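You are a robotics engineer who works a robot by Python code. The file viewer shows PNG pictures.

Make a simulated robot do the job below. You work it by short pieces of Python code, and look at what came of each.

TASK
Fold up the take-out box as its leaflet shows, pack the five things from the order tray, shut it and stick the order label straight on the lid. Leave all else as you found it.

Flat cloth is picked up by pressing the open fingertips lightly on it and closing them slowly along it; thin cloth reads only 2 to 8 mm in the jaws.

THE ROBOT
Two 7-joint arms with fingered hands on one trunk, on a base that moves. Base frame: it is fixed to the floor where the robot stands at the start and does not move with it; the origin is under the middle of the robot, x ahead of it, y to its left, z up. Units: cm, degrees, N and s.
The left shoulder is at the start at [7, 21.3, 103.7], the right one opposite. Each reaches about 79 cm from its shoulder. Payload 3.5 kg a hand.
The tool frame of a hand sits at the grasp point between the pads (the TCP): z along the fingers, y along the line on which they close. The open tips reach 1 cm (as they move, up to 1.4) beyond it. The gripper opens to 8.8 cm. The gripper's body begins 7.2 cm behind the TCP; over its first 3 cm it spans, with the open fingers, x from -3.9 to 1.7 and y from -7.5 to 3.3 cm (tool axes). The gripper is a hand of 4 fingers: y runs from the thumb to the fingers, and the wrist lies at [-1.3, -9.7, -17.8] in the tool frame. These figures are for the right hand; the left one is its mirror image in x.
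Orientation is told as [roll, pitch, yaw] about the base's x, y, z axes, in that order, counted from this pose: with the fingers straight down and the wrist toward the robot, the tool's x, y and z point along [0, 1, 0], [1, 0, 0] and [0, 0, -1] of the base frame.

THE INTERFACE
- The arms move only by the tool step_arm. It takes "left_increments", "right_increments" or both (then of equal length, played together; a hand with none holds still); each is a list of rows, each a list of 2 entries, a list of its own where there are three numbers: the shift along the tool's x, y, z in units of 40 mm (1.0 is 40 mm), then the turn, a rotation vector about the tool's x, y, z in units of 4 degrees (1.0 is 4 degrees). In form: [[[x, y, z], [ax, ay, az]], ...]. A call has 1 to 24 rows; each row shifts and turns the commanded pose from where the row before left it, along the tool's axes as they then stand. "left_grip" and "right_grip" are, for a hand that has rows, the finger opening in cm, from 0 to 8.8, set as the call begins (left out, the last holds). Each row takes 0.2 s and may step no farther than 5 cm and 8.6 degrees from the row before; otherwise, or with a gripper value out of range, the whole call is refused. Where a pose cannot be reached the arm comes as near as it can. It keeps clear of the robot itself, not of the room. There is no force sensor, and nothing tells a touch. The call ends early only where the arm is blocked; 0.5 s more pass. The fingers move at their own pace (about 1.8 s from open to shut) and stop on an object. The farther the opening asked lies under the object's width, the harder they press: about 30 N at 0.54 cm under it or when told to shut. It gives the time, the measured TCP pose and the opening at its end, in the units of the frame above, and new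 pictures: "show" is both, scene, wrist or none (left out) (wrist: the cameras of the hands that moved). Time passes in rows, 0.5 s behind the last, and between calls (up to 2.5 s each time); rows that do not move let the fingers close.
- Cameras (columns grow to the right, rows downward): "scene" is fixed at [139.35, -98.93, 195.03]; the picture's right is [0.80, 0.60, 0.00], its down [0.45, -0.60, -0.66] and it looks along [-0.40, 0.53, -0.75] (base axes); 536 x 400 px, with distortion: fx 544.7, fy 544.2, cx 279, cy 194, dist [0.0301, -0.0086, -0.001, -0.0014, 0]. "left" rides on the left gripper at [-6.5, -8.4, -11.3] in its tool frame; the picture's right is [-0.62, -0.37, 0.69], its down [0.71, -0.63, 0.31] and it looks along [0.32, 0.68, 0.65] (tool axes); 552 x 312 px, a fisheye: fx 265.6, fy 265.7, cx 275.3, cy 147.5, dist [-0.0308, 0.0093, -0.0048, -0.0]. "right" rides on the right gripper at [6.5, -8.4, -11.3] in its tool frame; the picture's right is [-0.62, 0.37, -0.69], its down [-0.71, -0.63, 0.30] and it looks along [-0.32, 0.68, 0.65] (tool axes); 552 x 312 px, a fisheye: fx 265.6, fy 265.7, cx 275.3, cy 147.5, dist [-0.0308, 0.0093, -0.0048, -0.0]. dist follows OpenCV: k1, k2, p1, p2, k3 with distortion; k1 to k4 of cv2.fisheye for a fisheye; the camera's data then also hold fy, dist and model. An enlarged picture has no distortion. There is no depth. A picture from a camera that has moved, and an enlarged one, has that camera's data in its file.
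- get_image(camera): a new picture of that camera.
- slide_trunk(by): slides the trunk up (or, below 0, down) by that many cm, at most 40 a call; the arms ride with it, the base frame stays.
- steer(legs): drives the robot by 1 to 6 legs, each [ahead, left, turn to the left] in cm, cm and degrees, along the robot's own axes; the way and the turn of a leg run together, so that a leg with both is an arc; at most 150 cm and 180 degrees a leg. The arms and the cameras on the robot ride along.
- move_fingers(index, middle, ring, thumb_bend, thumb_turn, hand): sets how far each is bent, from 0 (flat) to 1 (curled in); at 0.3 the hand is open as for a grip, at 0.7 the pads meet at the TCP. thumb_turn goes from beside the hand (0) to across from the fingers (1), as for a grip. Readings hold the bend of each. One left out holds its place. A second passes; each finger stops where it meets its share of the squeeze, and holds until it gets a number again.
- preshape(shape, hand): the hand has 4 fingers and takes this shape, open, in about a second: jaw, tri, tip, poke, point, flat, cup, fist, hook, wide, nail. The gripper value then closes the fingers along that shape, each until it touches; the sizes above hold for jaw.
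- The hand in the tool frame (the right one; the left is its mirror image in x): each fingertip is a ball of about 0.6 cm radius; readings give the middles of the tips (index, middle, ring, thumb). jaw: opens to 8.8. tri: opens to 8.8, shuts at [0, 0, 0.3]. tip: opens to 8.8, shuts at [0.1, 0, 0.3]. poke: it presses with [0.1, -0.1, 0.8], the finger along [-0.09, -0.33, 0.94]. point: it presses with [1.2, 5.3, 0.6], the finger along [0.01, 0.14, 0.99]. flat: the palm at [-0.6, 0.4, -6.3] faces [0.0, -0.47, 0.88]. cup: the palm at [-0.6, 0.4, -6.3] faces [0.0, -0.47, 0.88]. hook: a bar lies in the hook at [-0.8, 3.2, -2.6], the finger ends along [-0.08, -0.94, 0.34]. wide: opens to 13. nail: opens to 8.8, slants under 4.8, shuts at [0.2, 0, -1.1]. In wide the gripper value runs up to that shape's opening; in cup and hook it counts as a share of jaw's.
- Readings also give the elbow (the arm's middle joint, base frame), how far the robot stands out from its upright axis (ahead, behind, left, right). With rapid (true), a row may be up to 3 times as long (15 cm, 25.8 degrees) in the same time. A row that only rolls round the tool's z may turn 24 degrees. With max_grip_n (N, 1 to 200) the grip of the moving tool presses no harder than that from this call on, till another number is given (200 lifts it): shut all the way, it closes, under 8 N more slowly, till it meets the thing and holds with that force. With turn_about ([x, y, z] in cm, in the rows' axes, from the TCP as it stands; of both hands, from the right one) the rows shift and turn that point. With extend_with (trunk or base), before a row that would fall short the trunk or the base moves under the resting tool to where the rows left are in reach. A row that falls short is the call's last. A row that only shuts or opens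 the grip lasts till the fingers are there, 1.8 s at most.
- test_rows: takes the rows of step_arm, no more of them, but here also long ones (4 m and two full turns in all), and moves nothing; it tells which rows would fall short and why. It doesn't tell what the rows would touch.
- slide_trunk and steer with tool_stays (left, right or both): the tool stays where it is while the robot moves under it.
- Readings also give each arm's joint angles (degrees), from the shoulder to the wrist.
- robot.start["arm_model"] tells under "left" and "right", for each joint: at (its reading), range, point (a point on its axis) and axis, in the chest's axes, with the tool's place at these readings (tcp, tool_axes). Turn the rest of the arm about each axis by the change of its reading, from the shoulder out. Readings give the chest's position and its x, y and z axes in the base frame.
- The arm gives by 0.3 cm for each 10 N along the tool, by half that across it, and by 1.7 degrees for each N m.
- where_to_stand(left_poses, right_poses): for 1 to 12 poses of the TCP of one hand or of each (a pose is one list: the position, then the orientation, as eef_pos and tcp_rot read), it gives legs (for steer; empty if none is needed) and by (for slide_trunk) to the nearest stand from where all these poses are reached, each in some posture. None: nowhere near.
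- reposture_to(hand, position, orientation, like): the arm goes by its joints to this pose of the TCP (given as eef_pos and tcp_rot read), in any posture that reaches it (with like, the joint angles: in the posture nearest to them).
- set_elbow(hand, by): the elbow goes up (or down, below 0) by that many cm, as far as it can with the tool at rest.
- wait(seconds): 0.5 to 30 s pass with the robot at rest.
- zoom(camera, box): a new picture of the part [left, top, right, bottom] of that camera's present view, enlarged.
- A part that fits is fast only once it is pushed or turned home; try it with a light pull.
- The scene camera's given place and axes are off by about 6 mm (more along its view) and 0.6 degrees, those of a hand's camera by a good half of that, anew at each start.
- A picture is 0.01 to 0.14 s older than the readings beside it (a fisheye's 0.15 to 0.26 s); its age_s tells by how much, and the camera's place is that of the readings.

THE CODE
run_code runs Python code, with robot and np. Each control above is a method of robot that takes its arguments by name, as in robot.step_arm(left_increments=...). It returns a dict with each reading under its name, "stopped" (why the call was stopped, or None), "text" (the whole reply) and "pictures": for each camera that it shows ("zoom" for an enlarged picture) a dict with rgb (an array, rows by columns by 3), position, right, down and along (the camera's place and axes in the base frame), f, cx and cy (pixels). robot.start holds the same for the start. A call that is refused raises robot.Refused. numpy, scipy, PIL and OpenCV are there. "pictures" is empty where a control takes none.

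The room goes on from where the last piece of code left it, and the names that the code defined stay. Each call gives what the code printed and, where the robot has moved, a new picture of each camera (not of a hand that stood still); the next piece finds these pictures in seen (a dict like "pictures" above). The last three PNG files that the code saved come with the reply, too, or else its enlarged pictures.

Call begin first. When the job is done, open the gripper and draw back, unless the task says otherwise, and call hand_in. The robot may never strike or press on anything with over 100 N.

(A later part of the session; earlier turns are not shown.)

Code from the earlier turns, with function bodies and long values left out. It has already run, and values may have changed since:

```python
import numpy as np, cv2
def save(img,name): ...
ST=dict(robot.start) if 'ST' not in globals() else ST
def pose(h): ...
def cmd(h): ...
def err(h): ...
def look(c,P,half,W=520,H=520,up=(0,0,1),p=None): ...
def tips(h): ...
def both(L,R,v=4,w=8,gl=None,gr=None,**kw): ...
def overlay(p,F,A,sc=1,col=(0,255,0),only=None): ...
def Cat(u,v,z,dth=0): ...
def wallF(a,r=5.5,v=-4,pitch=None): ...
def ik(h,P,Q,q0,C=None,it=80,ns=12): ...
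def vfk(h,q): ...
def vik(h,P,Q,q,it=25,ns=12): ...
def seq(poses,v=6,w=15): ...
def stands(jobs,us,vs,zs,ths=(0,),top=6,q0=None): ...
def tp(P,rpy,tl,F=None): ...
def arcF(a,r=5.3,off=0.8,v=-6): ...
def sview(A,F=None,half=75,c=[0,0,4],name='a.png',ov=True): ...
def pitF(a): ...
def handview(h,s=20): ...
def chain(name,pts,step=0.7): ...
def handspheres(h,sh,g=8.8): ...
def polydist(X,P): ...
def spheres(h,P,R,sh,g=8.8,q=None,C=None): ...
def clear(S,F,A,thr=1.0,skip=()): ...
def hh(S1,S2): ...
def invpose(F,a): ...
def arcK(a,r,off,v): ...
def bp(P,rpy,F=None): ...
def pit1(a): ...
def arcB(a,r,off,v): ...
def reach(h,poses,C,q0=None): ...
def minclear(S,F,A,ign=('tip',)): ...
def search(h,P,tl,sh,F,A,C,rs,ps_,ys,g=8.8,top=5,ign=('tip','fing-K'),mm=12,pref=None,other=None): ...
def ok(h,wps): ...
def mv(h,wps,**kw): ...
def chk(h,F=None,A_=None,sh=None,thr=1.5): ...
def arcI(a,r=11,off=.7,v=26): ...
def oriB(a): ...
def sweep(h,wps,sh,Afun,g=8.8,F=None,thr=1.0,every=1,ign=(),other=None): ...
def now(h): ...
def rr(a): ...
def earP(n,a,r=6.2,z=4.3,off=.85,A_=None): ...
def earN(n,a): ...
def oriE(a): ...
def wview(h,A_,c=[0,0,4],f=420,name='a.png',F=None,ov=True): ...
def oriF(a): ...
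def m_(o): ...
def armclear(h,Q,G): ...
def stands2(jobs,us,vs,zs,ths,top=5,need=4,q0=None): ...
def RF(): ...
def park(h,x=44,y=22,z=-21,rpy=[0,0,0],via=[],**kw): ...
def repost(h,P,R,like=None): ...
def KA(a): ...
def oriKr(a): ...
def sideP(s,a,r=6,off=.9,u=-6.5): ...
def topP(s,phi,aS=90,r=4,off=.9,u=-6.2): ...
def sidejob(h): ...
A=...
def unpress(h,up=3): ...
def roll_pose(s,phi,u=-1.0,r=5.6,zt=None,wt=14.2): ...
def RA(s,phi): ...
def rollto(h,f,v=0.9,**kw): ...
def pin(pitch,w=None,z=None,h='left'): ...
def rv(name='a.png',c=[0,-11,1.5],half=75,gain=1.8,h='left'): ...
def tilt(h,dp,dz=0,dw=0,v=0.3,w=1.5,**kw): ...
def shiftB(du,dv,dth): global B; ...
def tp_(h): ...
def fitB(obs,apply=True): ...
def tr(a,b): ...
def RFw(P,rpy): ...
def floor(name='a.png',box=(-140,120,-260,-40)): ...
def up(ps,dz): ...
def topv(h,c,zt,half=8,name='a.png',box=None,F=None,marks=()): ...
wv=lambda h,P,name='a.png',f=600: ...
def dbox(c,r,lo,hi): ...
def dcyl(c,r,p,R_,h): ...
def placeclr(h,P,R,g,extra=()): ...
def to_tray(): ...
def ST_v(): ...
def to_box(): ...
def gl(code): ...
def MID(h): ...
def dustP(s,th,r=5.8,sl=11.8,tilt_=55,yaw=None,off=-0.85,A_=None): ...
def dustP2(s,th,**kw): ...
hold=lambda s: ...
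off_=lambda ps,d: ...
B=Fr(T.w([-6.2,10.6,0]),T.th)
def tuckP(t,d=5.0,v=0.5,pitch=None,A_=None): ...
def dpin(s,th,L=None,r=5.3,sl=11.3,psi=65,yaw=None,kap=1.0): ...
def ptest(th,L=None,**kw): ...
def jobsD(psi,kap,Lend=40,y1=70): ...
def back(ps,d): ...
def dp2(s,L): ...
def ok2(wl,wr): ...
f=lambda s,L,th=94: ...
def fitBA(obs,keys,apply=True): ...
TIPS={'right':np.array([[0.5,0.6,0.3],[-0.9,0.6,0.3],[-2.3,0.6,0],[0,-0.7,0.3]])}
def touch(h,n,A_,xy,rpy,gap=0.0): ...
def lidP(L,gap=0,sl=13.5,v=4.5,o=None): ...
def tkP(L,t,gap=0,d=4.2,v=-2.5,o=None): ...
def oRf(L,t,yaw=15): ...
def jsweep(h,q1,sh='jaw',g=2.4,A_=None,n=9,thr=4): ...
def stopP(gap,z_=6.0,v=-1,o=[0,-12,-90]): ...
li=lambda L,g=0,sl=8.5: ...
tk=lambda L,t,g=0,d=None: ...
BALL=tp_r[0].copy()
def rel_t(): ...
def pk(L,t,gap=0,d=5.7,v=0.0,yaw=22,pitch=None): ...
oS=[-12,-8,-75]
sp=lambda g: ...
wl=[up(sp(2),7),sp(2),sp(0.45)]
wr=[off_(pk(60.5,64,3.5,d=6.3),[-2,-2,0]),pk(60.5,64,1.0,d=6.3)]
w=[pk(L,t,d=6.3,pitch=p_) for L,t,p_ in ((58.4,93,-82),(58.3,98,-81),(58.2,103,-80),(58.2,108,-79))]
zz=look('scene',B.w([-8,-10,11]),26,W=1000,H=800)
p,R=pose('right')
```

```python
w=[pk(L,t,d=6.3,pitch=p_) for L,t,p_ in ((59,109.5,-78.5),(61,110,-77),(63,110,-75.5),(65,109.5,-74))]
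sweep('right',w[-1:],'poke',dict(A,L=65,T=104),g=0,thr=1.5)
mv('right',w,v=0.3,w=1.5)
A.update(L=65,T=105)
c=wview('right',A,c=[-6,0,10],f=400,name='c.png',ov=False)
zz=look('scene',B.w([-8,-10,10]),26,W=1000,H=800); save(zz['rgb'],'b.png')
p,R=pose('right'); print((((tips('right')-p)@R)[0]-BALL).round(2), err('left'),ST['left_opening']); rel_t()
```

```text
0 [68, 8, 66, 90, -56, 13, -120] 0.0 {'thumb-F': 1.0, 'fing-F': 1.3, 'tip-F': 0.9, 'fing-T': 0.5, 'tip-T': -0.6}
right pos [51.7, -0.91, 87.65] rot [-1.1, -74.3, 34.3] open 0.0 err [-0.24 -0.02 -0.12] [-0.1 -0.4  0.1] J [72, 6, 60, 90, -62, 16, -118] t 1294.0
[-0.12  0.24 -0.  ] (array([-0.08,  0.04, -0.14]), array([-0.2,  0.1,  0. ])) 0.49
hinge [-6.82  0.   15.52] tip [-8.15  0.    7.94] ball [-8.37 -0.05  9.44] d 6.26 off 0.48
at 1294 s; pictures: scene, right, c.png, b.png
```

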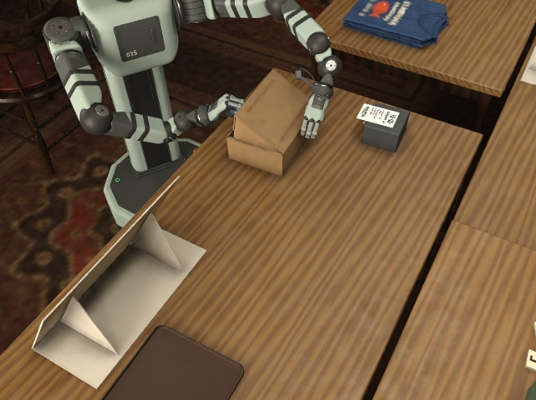

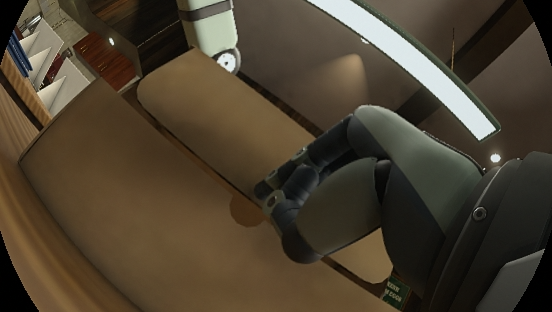

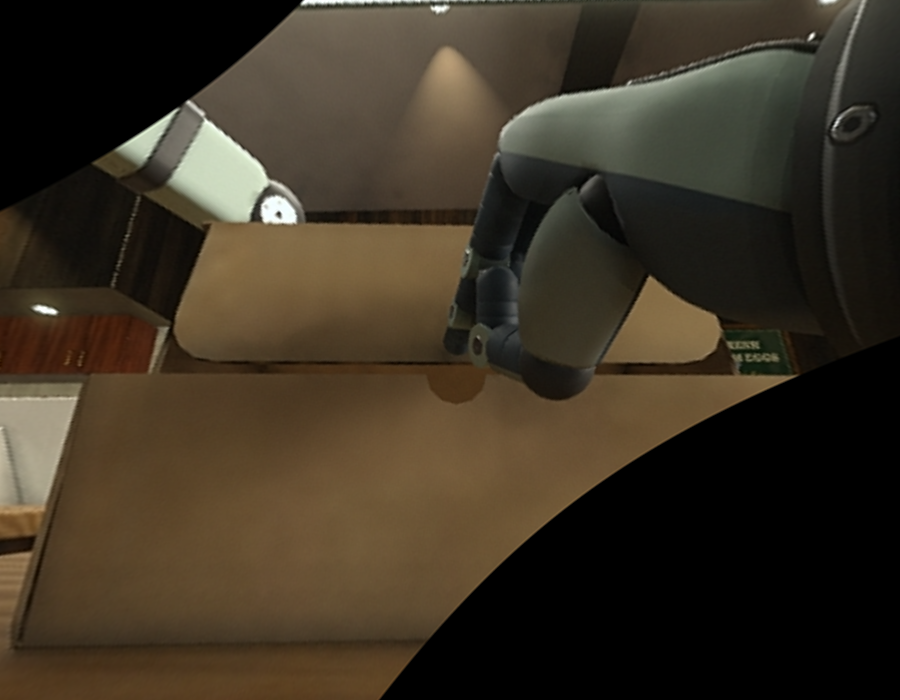

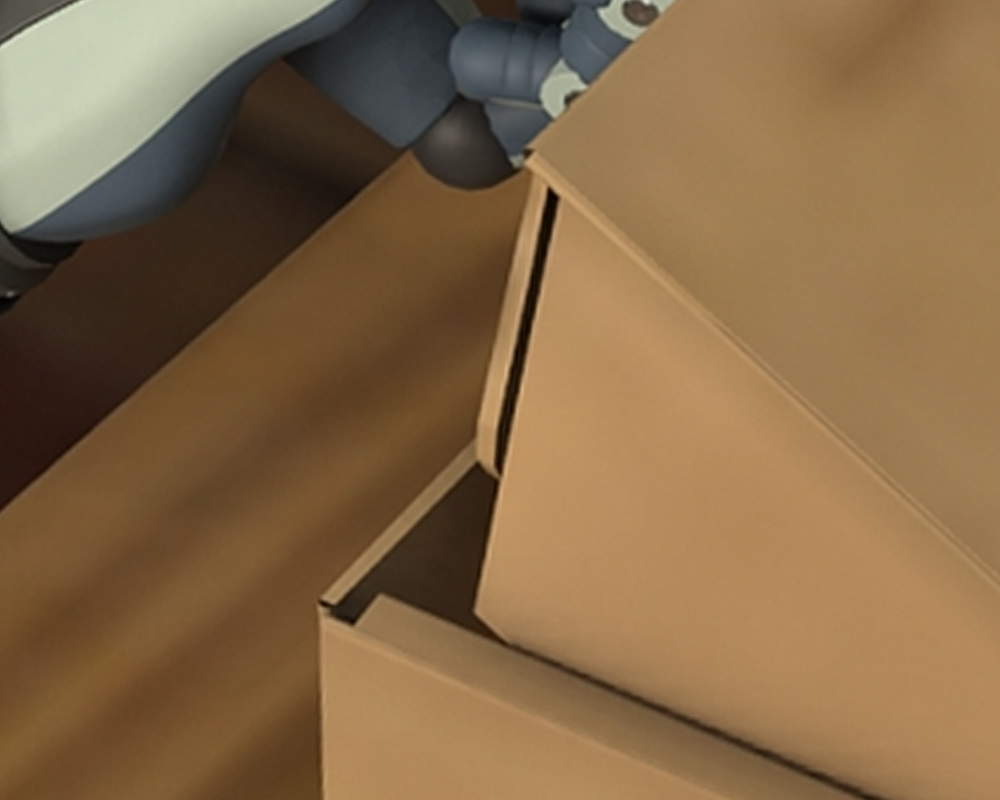

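```python
w=[pk(62,106,d=6.5,pitch=-77),pk(61,98,d=6.5,pitch=-80),pk(60.5,88,d=6.5),pk(60.5,78,d=6.5),pk(60.5,70,0.3,d=6.5),pk(60.5,68,1.5,d=6.3)]
mv('right',w,v=0.4,w=2)
mv('left',[sp(1.2),up(sp(1.5),6)],v=0.8)
A.update(L=60.5,T=70)
z=sview(A,c=[0,0,10],half=85)
c=wview('right',A,c=[-6,0,11],f=400,name='c.png'); d_=wview('left',A,c=[5,0,9],f=400,name='b.png')
```

```text
right pos [47.58, -1.76, 92.76] rot [-0.1, -77.8, 33.3] open 0.0 err [-0.11 -0.03 -0.3 ] [-0.1  0.1  0.1] J [76, 10, 59, 106, -67, 20, -127] t 1298.5
left pos [71.14, 3.82, 90.59] rot [-12.2, -8.1, -63.8] open 0.47 err [-0.14 -0.01 -0.22] [-0.2  0.1  0. ] J [115, 45, 54, 52, 38, -52, -91] t 1300.9
at 1301 s; pictures: scene, right, left, a.png, c.png, b.png
```

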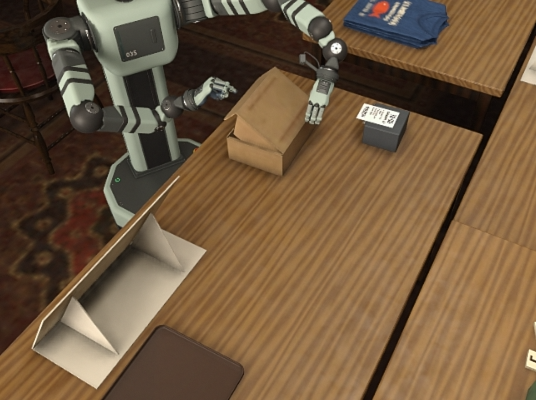

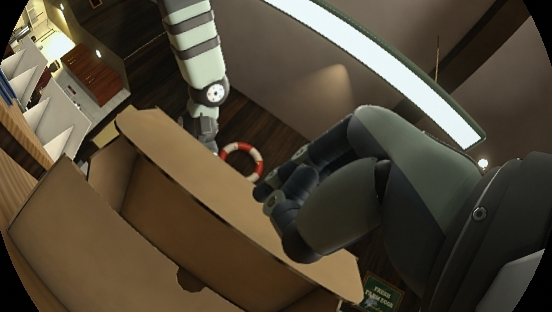

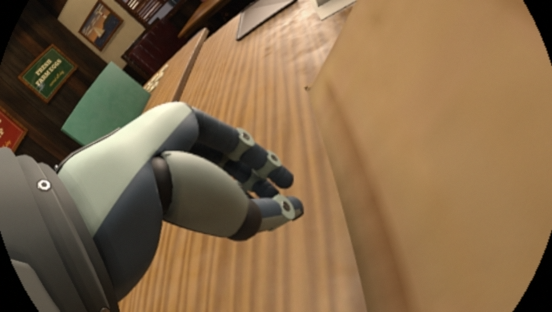

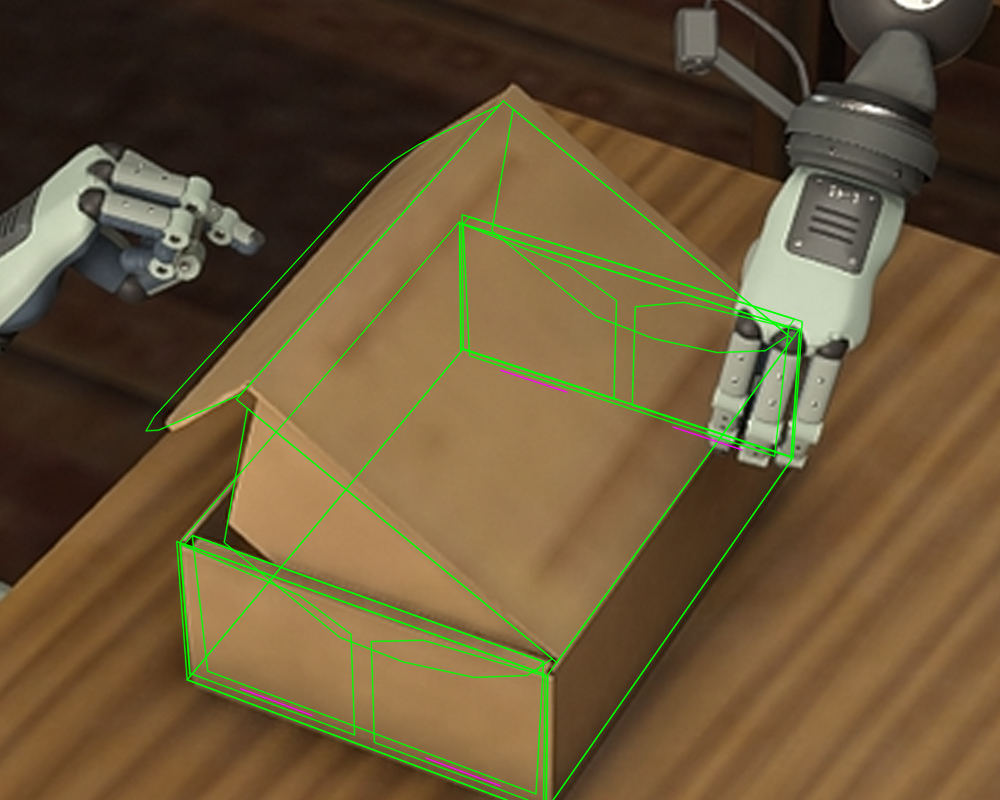

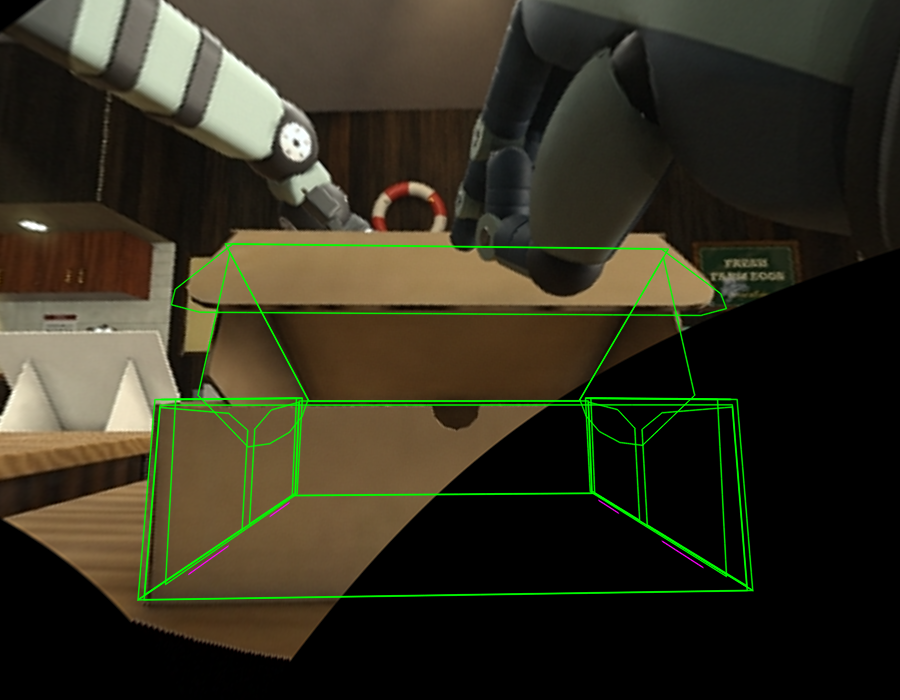

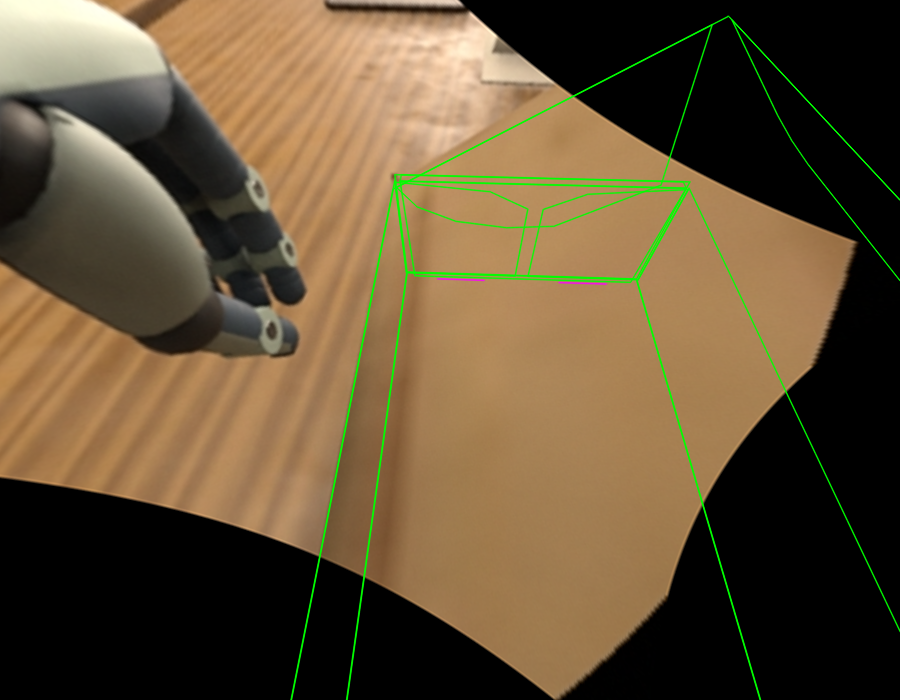

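```python
obs=[(z,(167,433),('T',(41.7,-11.2))),(z,(246,389),('L',(34.6,-12.2))),(z,(229,528),('Dr',(31.3,-19.7))),(z,(552,677),(9.1,-13.3,8.3)),(z,(183,546),(-9.1,-13.3,8.3)),(z,(513,90),('L',(34.6,12.2)))]
fitBA(obs,['L','T'])
p,R=pose('left'); TIPS['left']=((tips('left')-p)@R); print(TIPS['left'].round(2).tolist())
oL=[-12,-8,-68]
li=lambda L,g=0,sl=6.3: lidP(L,g,sl=sl,v=0.0,o=oL)
wl=[up(li(58,2),1),li(58,0.6)]
sweep('left',wl+[li(58,0)],'jaw',A,g=0.5,thr=1.5)
mv('left',wl,v=1,w=3)
mv('left',[li(A['L'],-0.1)],v=0.2)
z=sview(A,c=[0,0,10],half=85)
p,R=pose('left'); print((((tips('left')-p)@R)-TIPS['left']).round(2).tolist())
```

```text
[ 0.16  0.05  0.33 57.6  78.04] res cm [ 0.   -0.    0.14  0.02 -0.02  0.09  0.03 -0.01 -0.17 -0.1   0.02 -0.  ]
B [-5.3  10.86  0.  ] 2.7
[[-0.5, 0.86, 0.34], [0.87, 0.82, 0.35], [2.27, 0.93, 0.04], [0.03, -0.99, 0.36]]
0 [127, 55, 55, 80, 40, -33, -76] 0.0 {}
1 [126, 57, 54, 84, 38, -30, -76] 0.0 {'ttip-L': 0.6, 'tip-L': 0.9}
2 [125, 58, 54, 85, 37, -29, -75] 0.0 {'thumb-L': 1.1, 'ttip-L': 0.0, 'tip-L': 0.3}
left pos [64.89, 2.18, 91.54] rot [-12.3, -7.9, -56.5] open 0.47 err [-0.02  0.01  0.14] [-0.1  0.3 -0. ] J [123, 59, 60, 84, 42, -29, -78] t 1303.3
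left pos [64.36, 2.2, 90.99] rot [-12.2, -8.2, -56.5] open 0.47 err [-0.22  0.1   0.14] [-0.3  0.1  0. ] J [122, 60, 60, 85, 41, -28, -78] t 1304.4
[[0.0, -0.0, 0.0], [-0.0, 0.0, -0.0], [-0.0, -0.0, -0.0], [0.01, 0.17, -0.13]]
at 1304 s; pictures: scene, left, a.png
```

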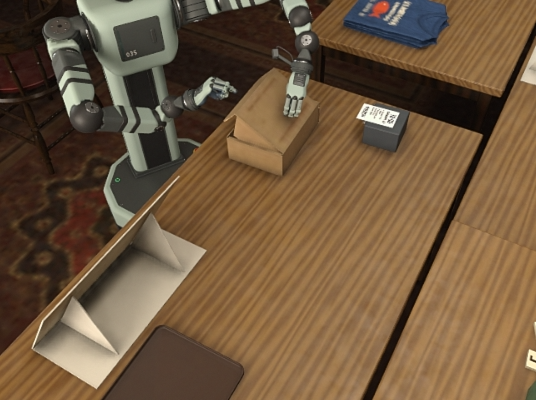

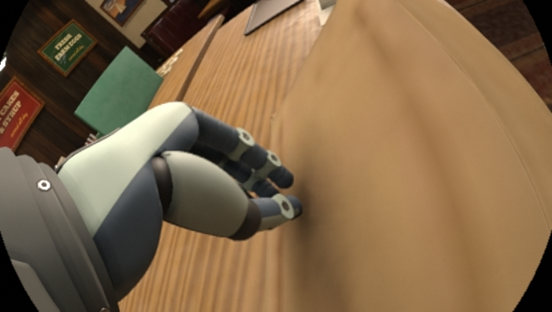

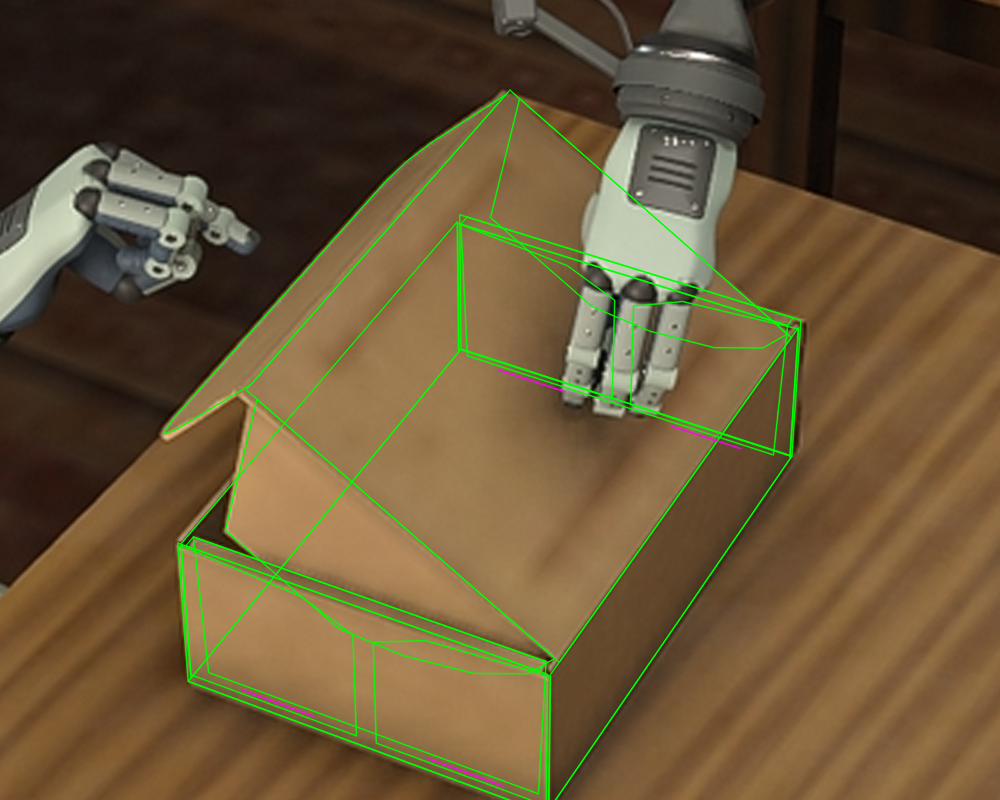

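```python
A.update(L=59.3,T=78)
mv('right',[pk(59.3,78,1.0,d=6.0),pk(59.3,78,0.2,d=6.0)],v=0.6,w=2)
w=[pk(L,t,d=6.0,pitch=p_) for L,t,p_ in ((59.3,82,-82),(59.1,88,-82),(59,93,-82),(59,98,-81),(59,103,-80),(59,108,-79))]
mv('right',w,v=0.3,w=1.5)
A.update(L=59.5,T=104)
z=sview(A,c=[0,0,10],half=85)
c=wview('right',A,c=[-6,0,11],f=400,name='c.png')
zz=look('scene',B.w([-8,-10,11]),26,W=1000,H=800); save(overlay(zz,B,A),'b.png')
p,R=pose('right'); print((((tips('right')-p)@R)[0]-BALL).round(2), err('left'),ST['left_opening']); rel_t()
```

```text
right pos [49.4, -1.35, 91.72] rot [-0.2, -81.0, 33.8] open 0.0 err [-0.16  0.03 -0.03] [-0.   0.   0.1] J [73, 7, 60, 97, -69, 15, -123] t 1306.5
right pos [52.01, -0.89, 89.83] rot [-0.3, -79.1, 33.8] open 0.0 err [-0.21 -0.05 -0.06] [ 0.  -0.1  0. ] J [72, 4, 60, 88, -65, 14, -117] t 1309.8
[ 0.09 -0.52 -0.3 ] (array([-0.17,  0.05, -0.2 ]), array([-0. ,  0.2,  0.1])) 0.46
hinge [-6.04  0.   17.01] tip [-8.22  0.    9.62] ball [-8.72 -0.07 10.96] d 6.56 off 0.86
at 1310 s; pictures: scene, right, a.png, c.png, b.png
```

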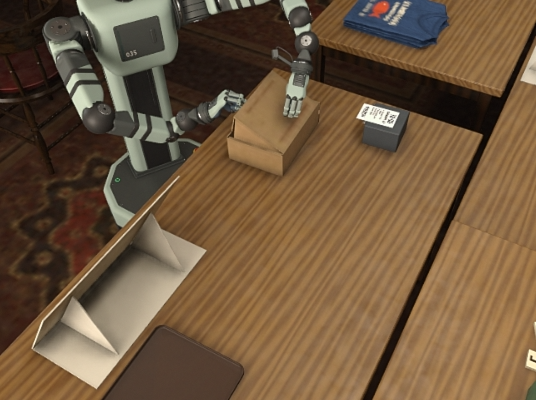

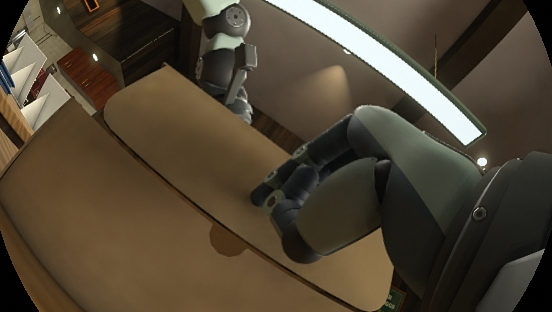

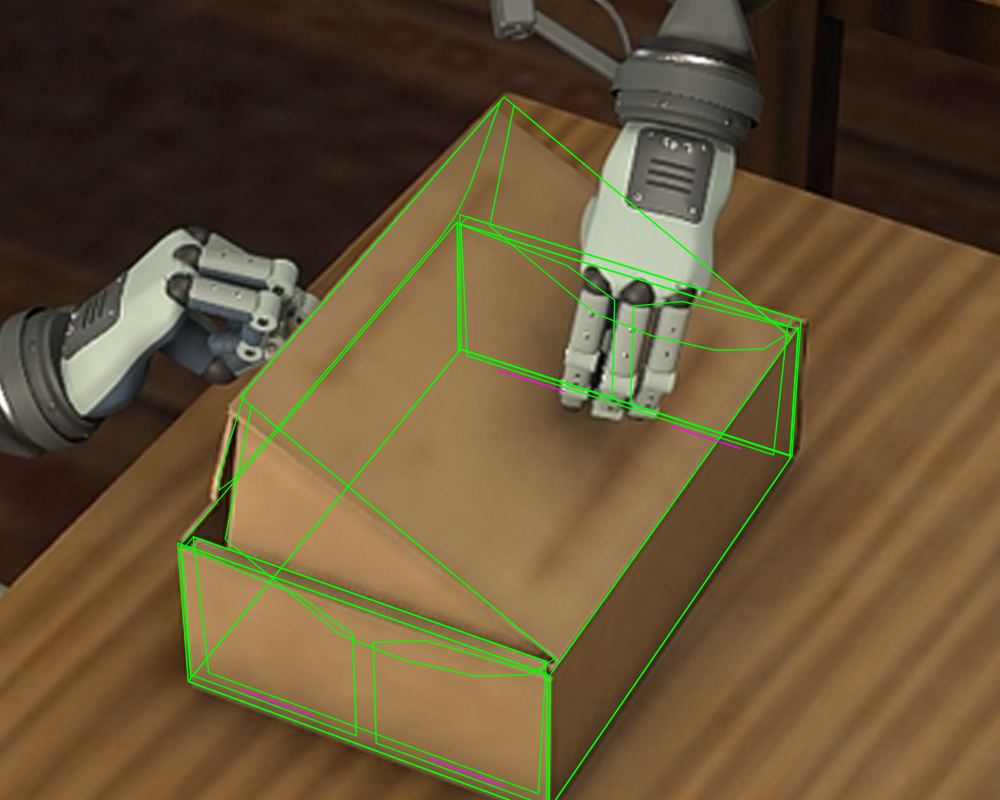

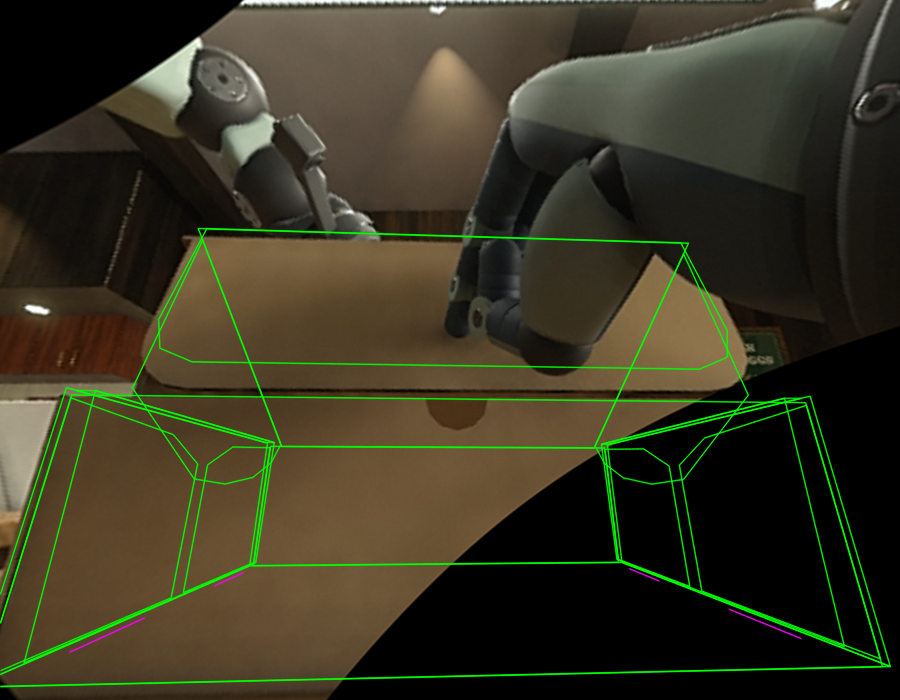

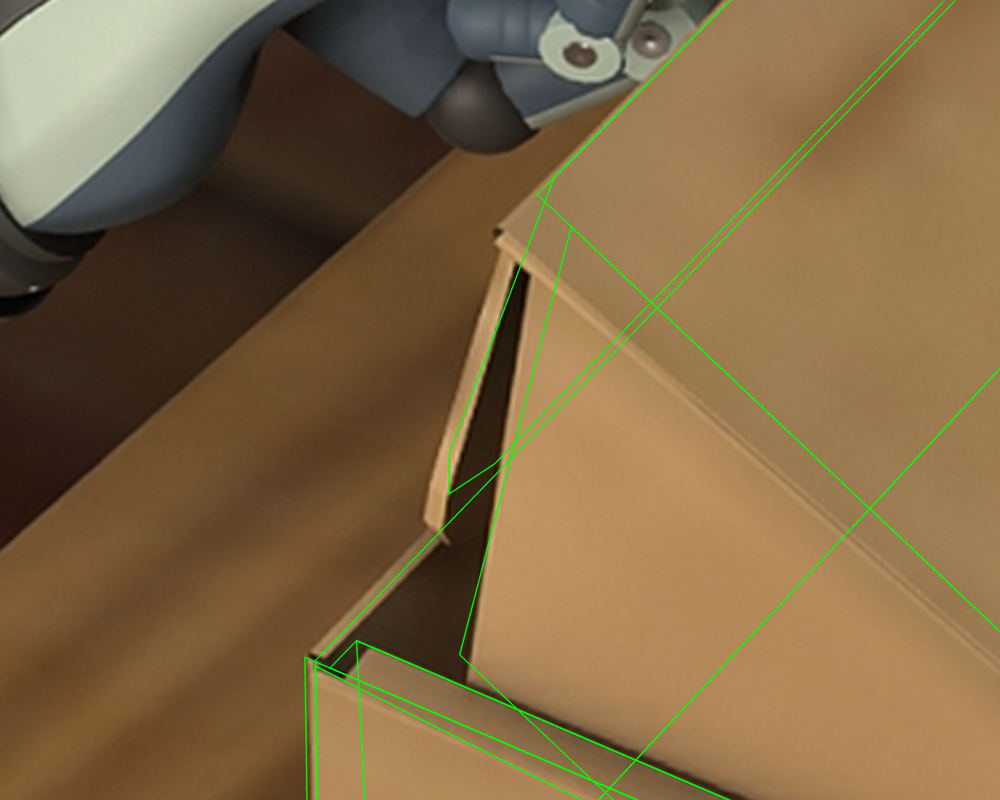

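```python
p,R=cmd('right')
mv('right',[(p+B.R@[0.55,0,0.0],R)],v=0.15)
A.update(L=64,T=105)
c=wview('right',A,c=[-6,0,11],f=400,name='c.png')
zz=look('scene',B.w([-8,-10,11]),26,W=1000,H=800); save(overlay(zz,B,A),'b.png')
p,R=pose('right'); print((((tips('right')-p)@R)[0]-BALL).round(2), err('left'),ST['left_opening']); rel_t()
```

```text
right pos [52.49, -0.9, 89.74] rot [-0.3, -79.1, 33.9] open 0.0 err [-0.27 -0.17 -0.15] [ 0.  -0.1  0.1] J [72, 4, 60, 87, -65, 13, -116] t 1311.1
[ 0.05 -0.5  -0.2 ] (array([-0.16,  0.01, -0.06]), array([-0.1,  0.1,  0.1])) 0.56
hinge [-6.68  0.   15.8 ] tip [-8.15  0.    8.24] ball [-8.14 -0.18 10.87] d 5.12 off 0.49
at 1311 s; pictures: scene, right, c.png, b.png
```

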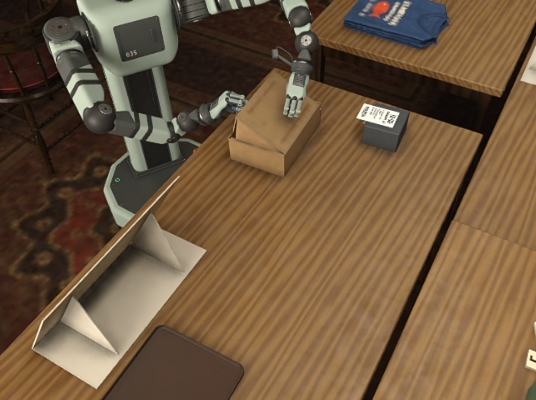

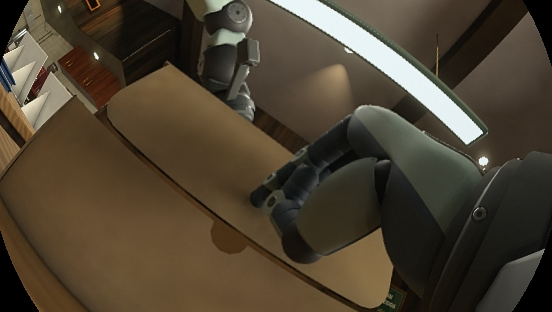

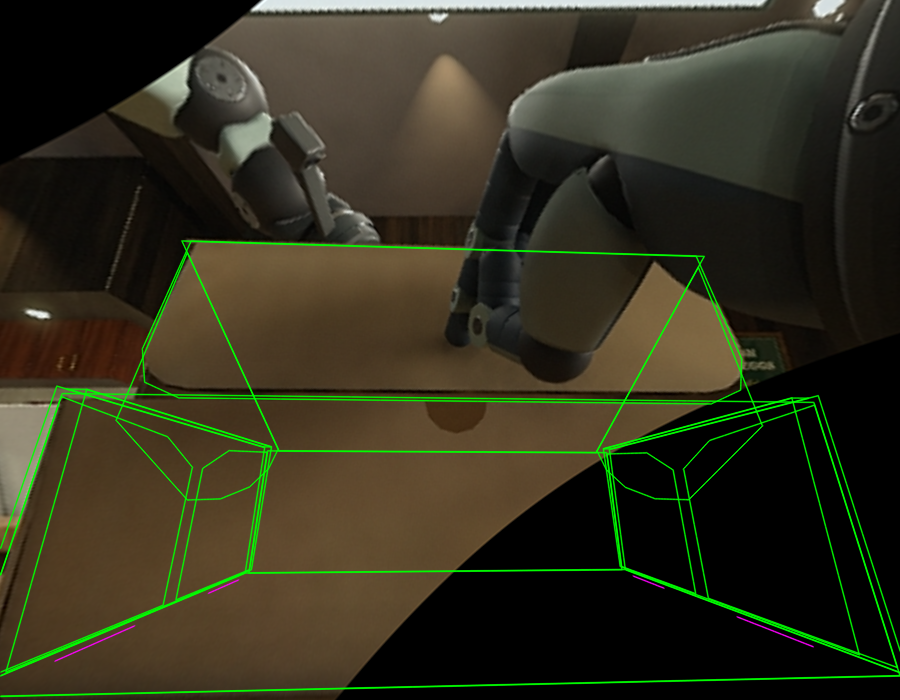

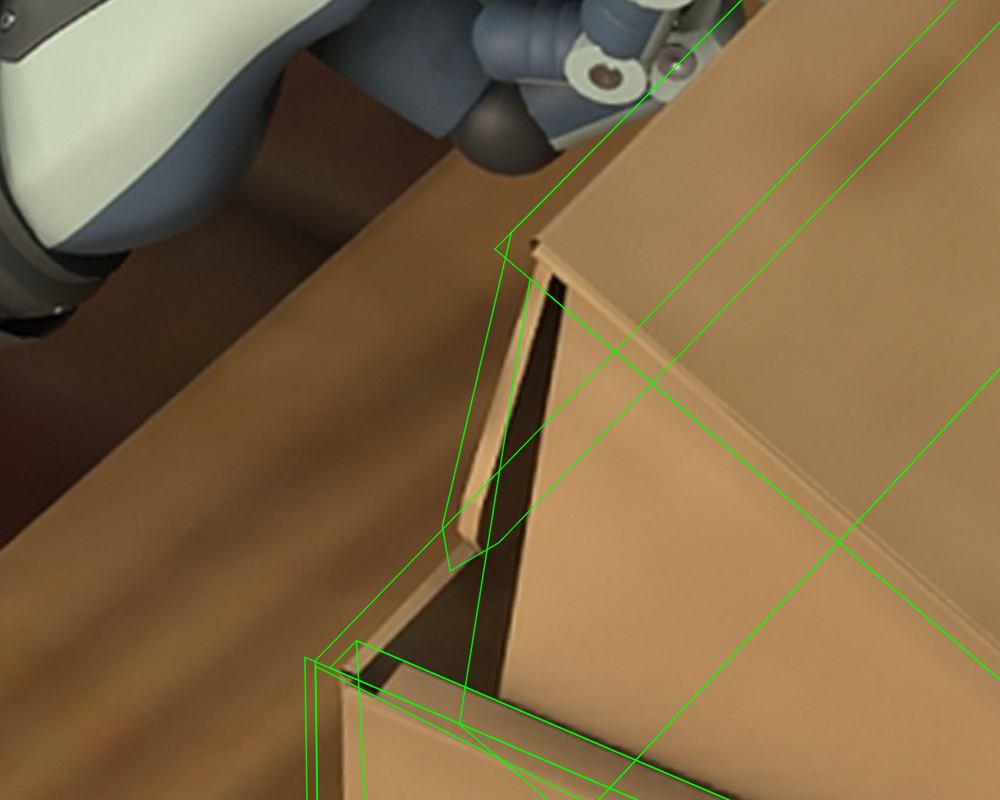

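```python
shiftB(0.55,0,0); A.update(L=63.6,T=101)
print(chk('left',thr=1.0)); print(B.l(cmd('left')[0]).round(2),B.l(li(63.6,0)[0]).round(2))
p,R=cmd('left'); n_=B.R@[np.cos(np.radians(64)),0,np.sin(np.radians(64))]
gap=(p-li(63.6,0)[0])@n_; print('gap',gap)
mv('left',[(p-n_*(gap+0.0),R)],v=0.12)
p,R=pose('left'); print((((tips('left')-p)@R)-TIPS['left']).round(2).tolist())
c=wview('right',A,c=[-6,0,11],f=400,name='c.png')
zz=look('scene',B.w([-8,-10,11]),26,W=1000,H=800); save(overlay(zz,B,A),'b.png')
```

```text
B [-4.75 10.89  0.  ] 2.7
{'ttip-L': 0.2, 'tip-L': 0.6}
[ 3.86  0.09 12.52] [ 4.05  0.09 12.07]
gap 0.3118005514599648
left pos [64.45, 2.16, 90.69] rot [-12.1, -8.0, -56.6] open 0.45 err [0.01 0.09 0.12] [-0.1  0.1 -0.1] J [122, 60, 60, 86, 41, -27, -78] t 1312.2
[[0.0, 0.0, 0.0], [0.0, 0.0, -0.0], [-0.0, -0.0, 0.0], [0.09, 0.07, -0.17]]
at 1312 s; pictures: scene, c.png, b.png
```

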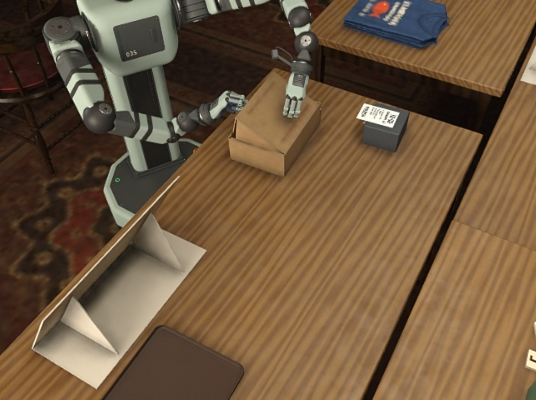

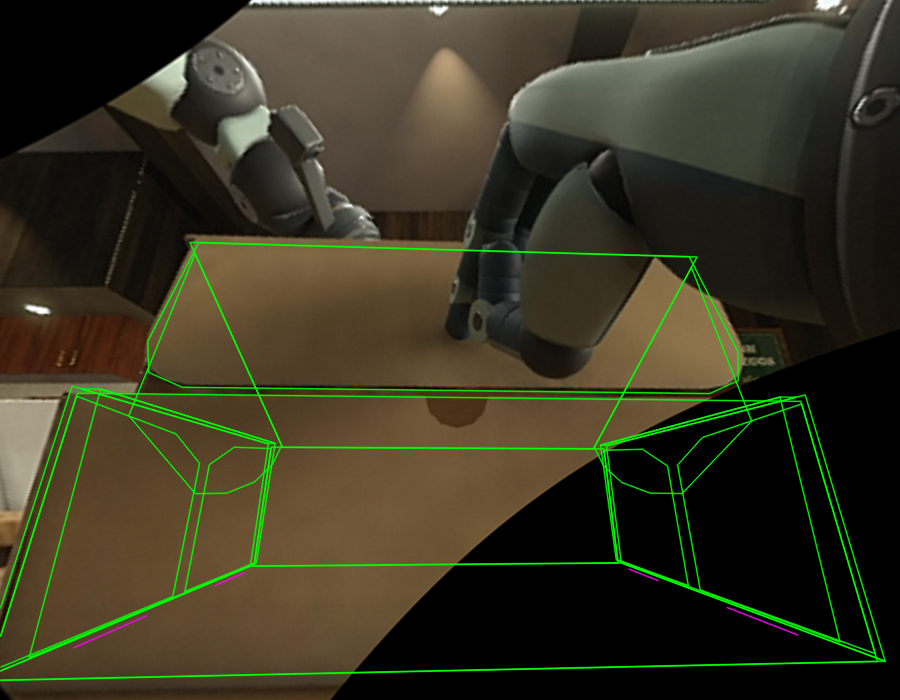

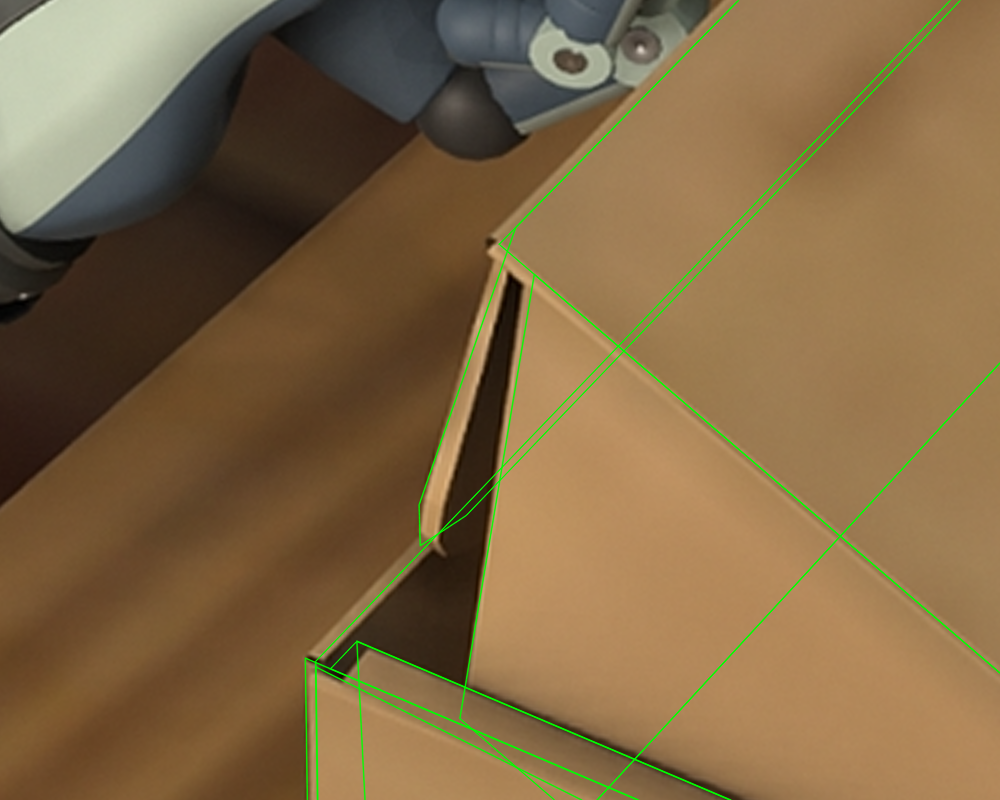

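```python
p,R=cmd('right'); pl_,Rl_=cmd('left')
both([(pl_-n_*0.12+B.R@[-0.05,0,0],Rl_)],[(p+B.R@[0.5,0,0.0],R)],v=0.12)
A.update(L=65,T=104)
c=wview('right',A,c=[-6,0,11],f=400,name='c.png',ov=False)
zz=look('scene',B.w([-8,-10,11]),26,W=1000,H=800); save(overlay(zz,B,A),'b.png')
p,R=pose('right'); print((((tips('right')-p)@R)[0]-BALL).round(2)); rel_t()
p,R=pose('left'); print((((tips('left')-p)@R)-TIPS['left']).round(2).tolist())
```

```text
left pos [64.32, 2.04, 90.63] rot [-12.1, -8.0, -56.6] open 0.49 err [-0.02 -0.01  0.17] [-0.1  0.1 -0.1] J [122, 60, 60, 86, 41, -27, -78] t 1313.7
right pos [52.99, -0.75, 89.76] rot [0.0, -79.0, 33.6] open 0.0 err [-0.26 -0.12 -0.13] [-0.  -0.   0.1] J [72, 4, 61, 85, -64, 13, -115] t 1313.7
[ 0.08 -0.73 -0.38]
hinge [-6.82  0.   15.52] tip [-8.28  0.    7.97] ball [-8.39 -0.19 10.7 ] d 5.04 off 0.63
[[0.0, 0.0, 0.0], [0.0, 0.0, -0.0], [-0.0, -0.0, 0.0], [-0.04, 0.13, -0.13]]
at 1314 s; pictures: scene, right, c.png, b.png
```

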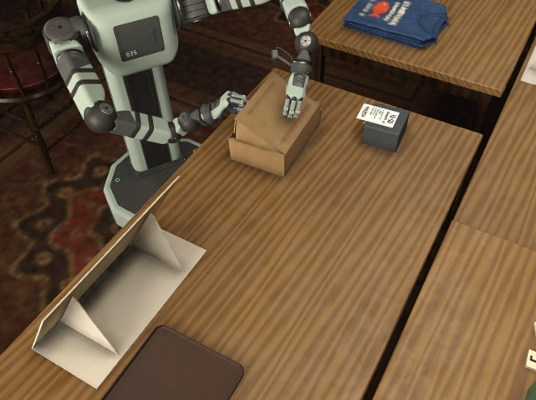

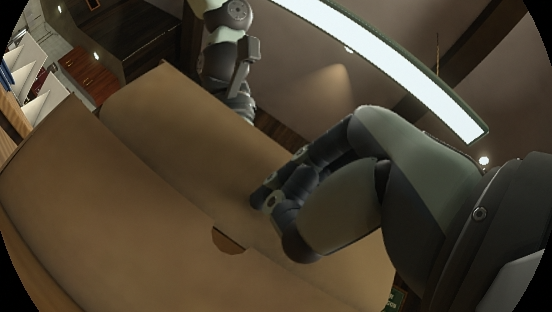

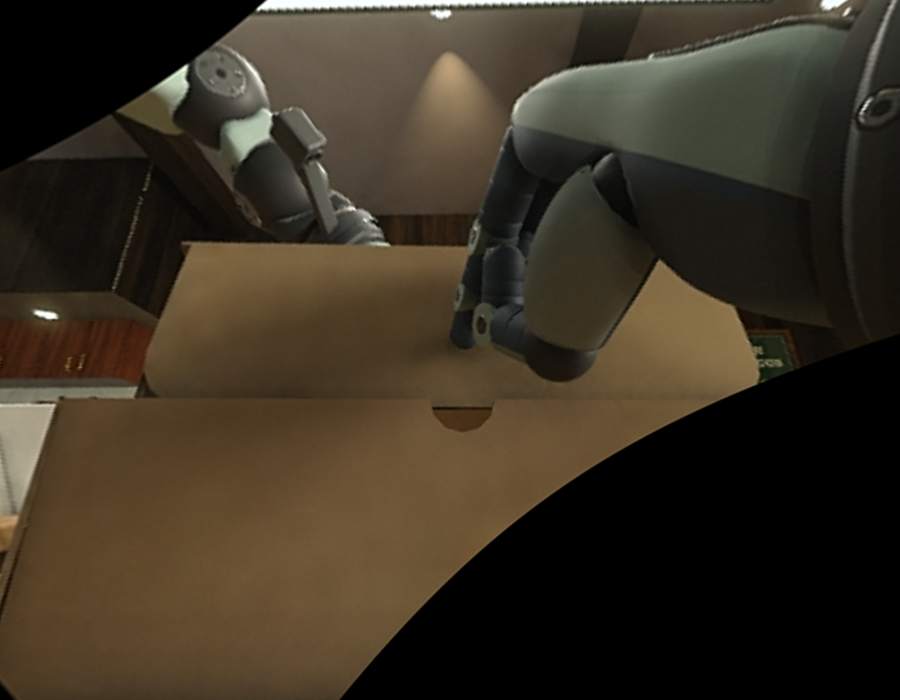

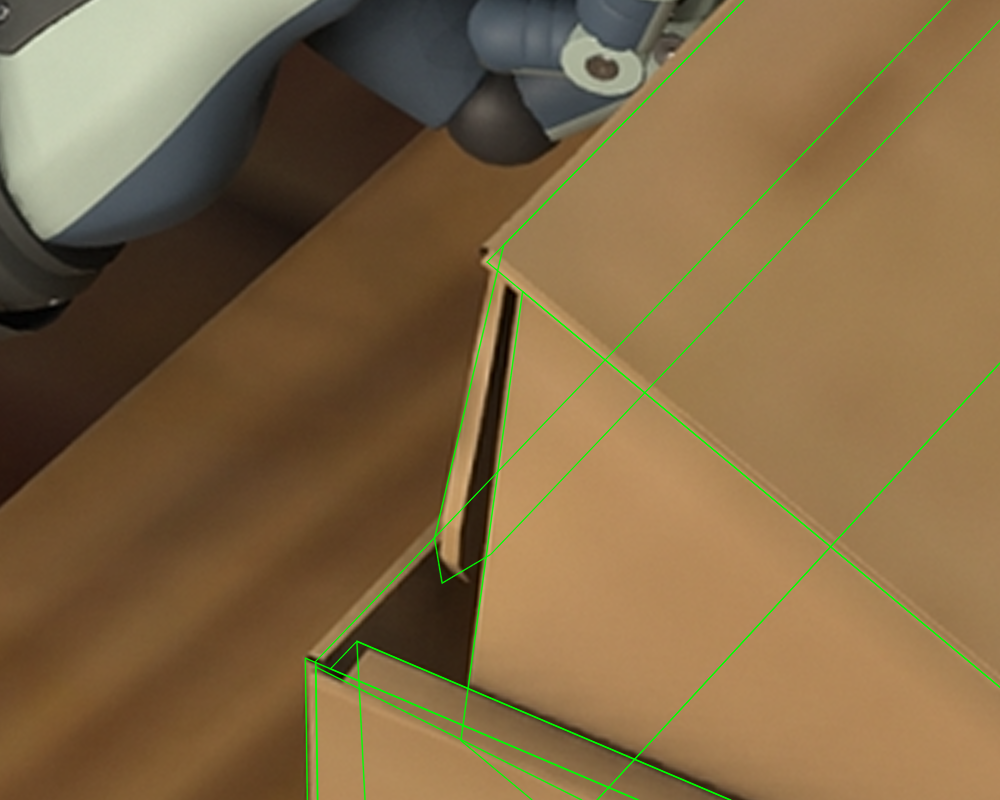

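```python
p,R=cmd('right'); pl_,Rl_=cmd('left')
dl=li(72,0)[0]-li(65,0)[0]
both([(pl_+dl*0.5,Rl_),(pl_+dl,Rl_)],[(p+B.R@[-0.1,0,-0.45],R),(p+B.R@[-0.35,0,-1.0],R)],v=0.15)
A.update(L=72,T=101)
c=wview('right',A,c=[-6,0,10],f=400,name='c.png',ov=False)
zz=look('scene',B.w([-8,-10,11]),26,W=1000,H=800); save(overlay(zz,B,A),'b.png')
p,R=pose('right'); print((((tips('right')-p)@R)[0]-BALL).round(2)); rel_t()
p,R=pose('left'); print((((tips('left')-p)@R)-TIPS['left']).round(2).tolist())
```

```text
left pos [64.07, 2.01, 89.92] rot [-12.0, -8.0, -56.6] open 0.51 err [0.11 0.04 0.14] [-0.  -0.  -0.1] J [122, 60, 60, 87, 40, -26, -77] t 1316.0
right pos [52.74, -0.87, 88.83] rot [-0.1, -79.0, 33.8] open 0.0 err [-0.17 -0.17 -0.06] [-0.  -0.   0.2] J [71, 3, 60, 84, -65, 12, -115] t 1316.0
[ 0.04 -0.66 -0.36]
hinge [-7.6   0.   13.54] tip [-8.53  0.    5.9 ] ball [-8.61 -0.28  9.83] d 3.80 off 0.56
[[0.0, -0.0, 0.0], [0.0, 0.0, -0.0], [-0.0, -0.0, -0.0], [0.03, -0.04, -0.01]]
at 1316 s; pictures: scene, right, left, c.png, b.png
```

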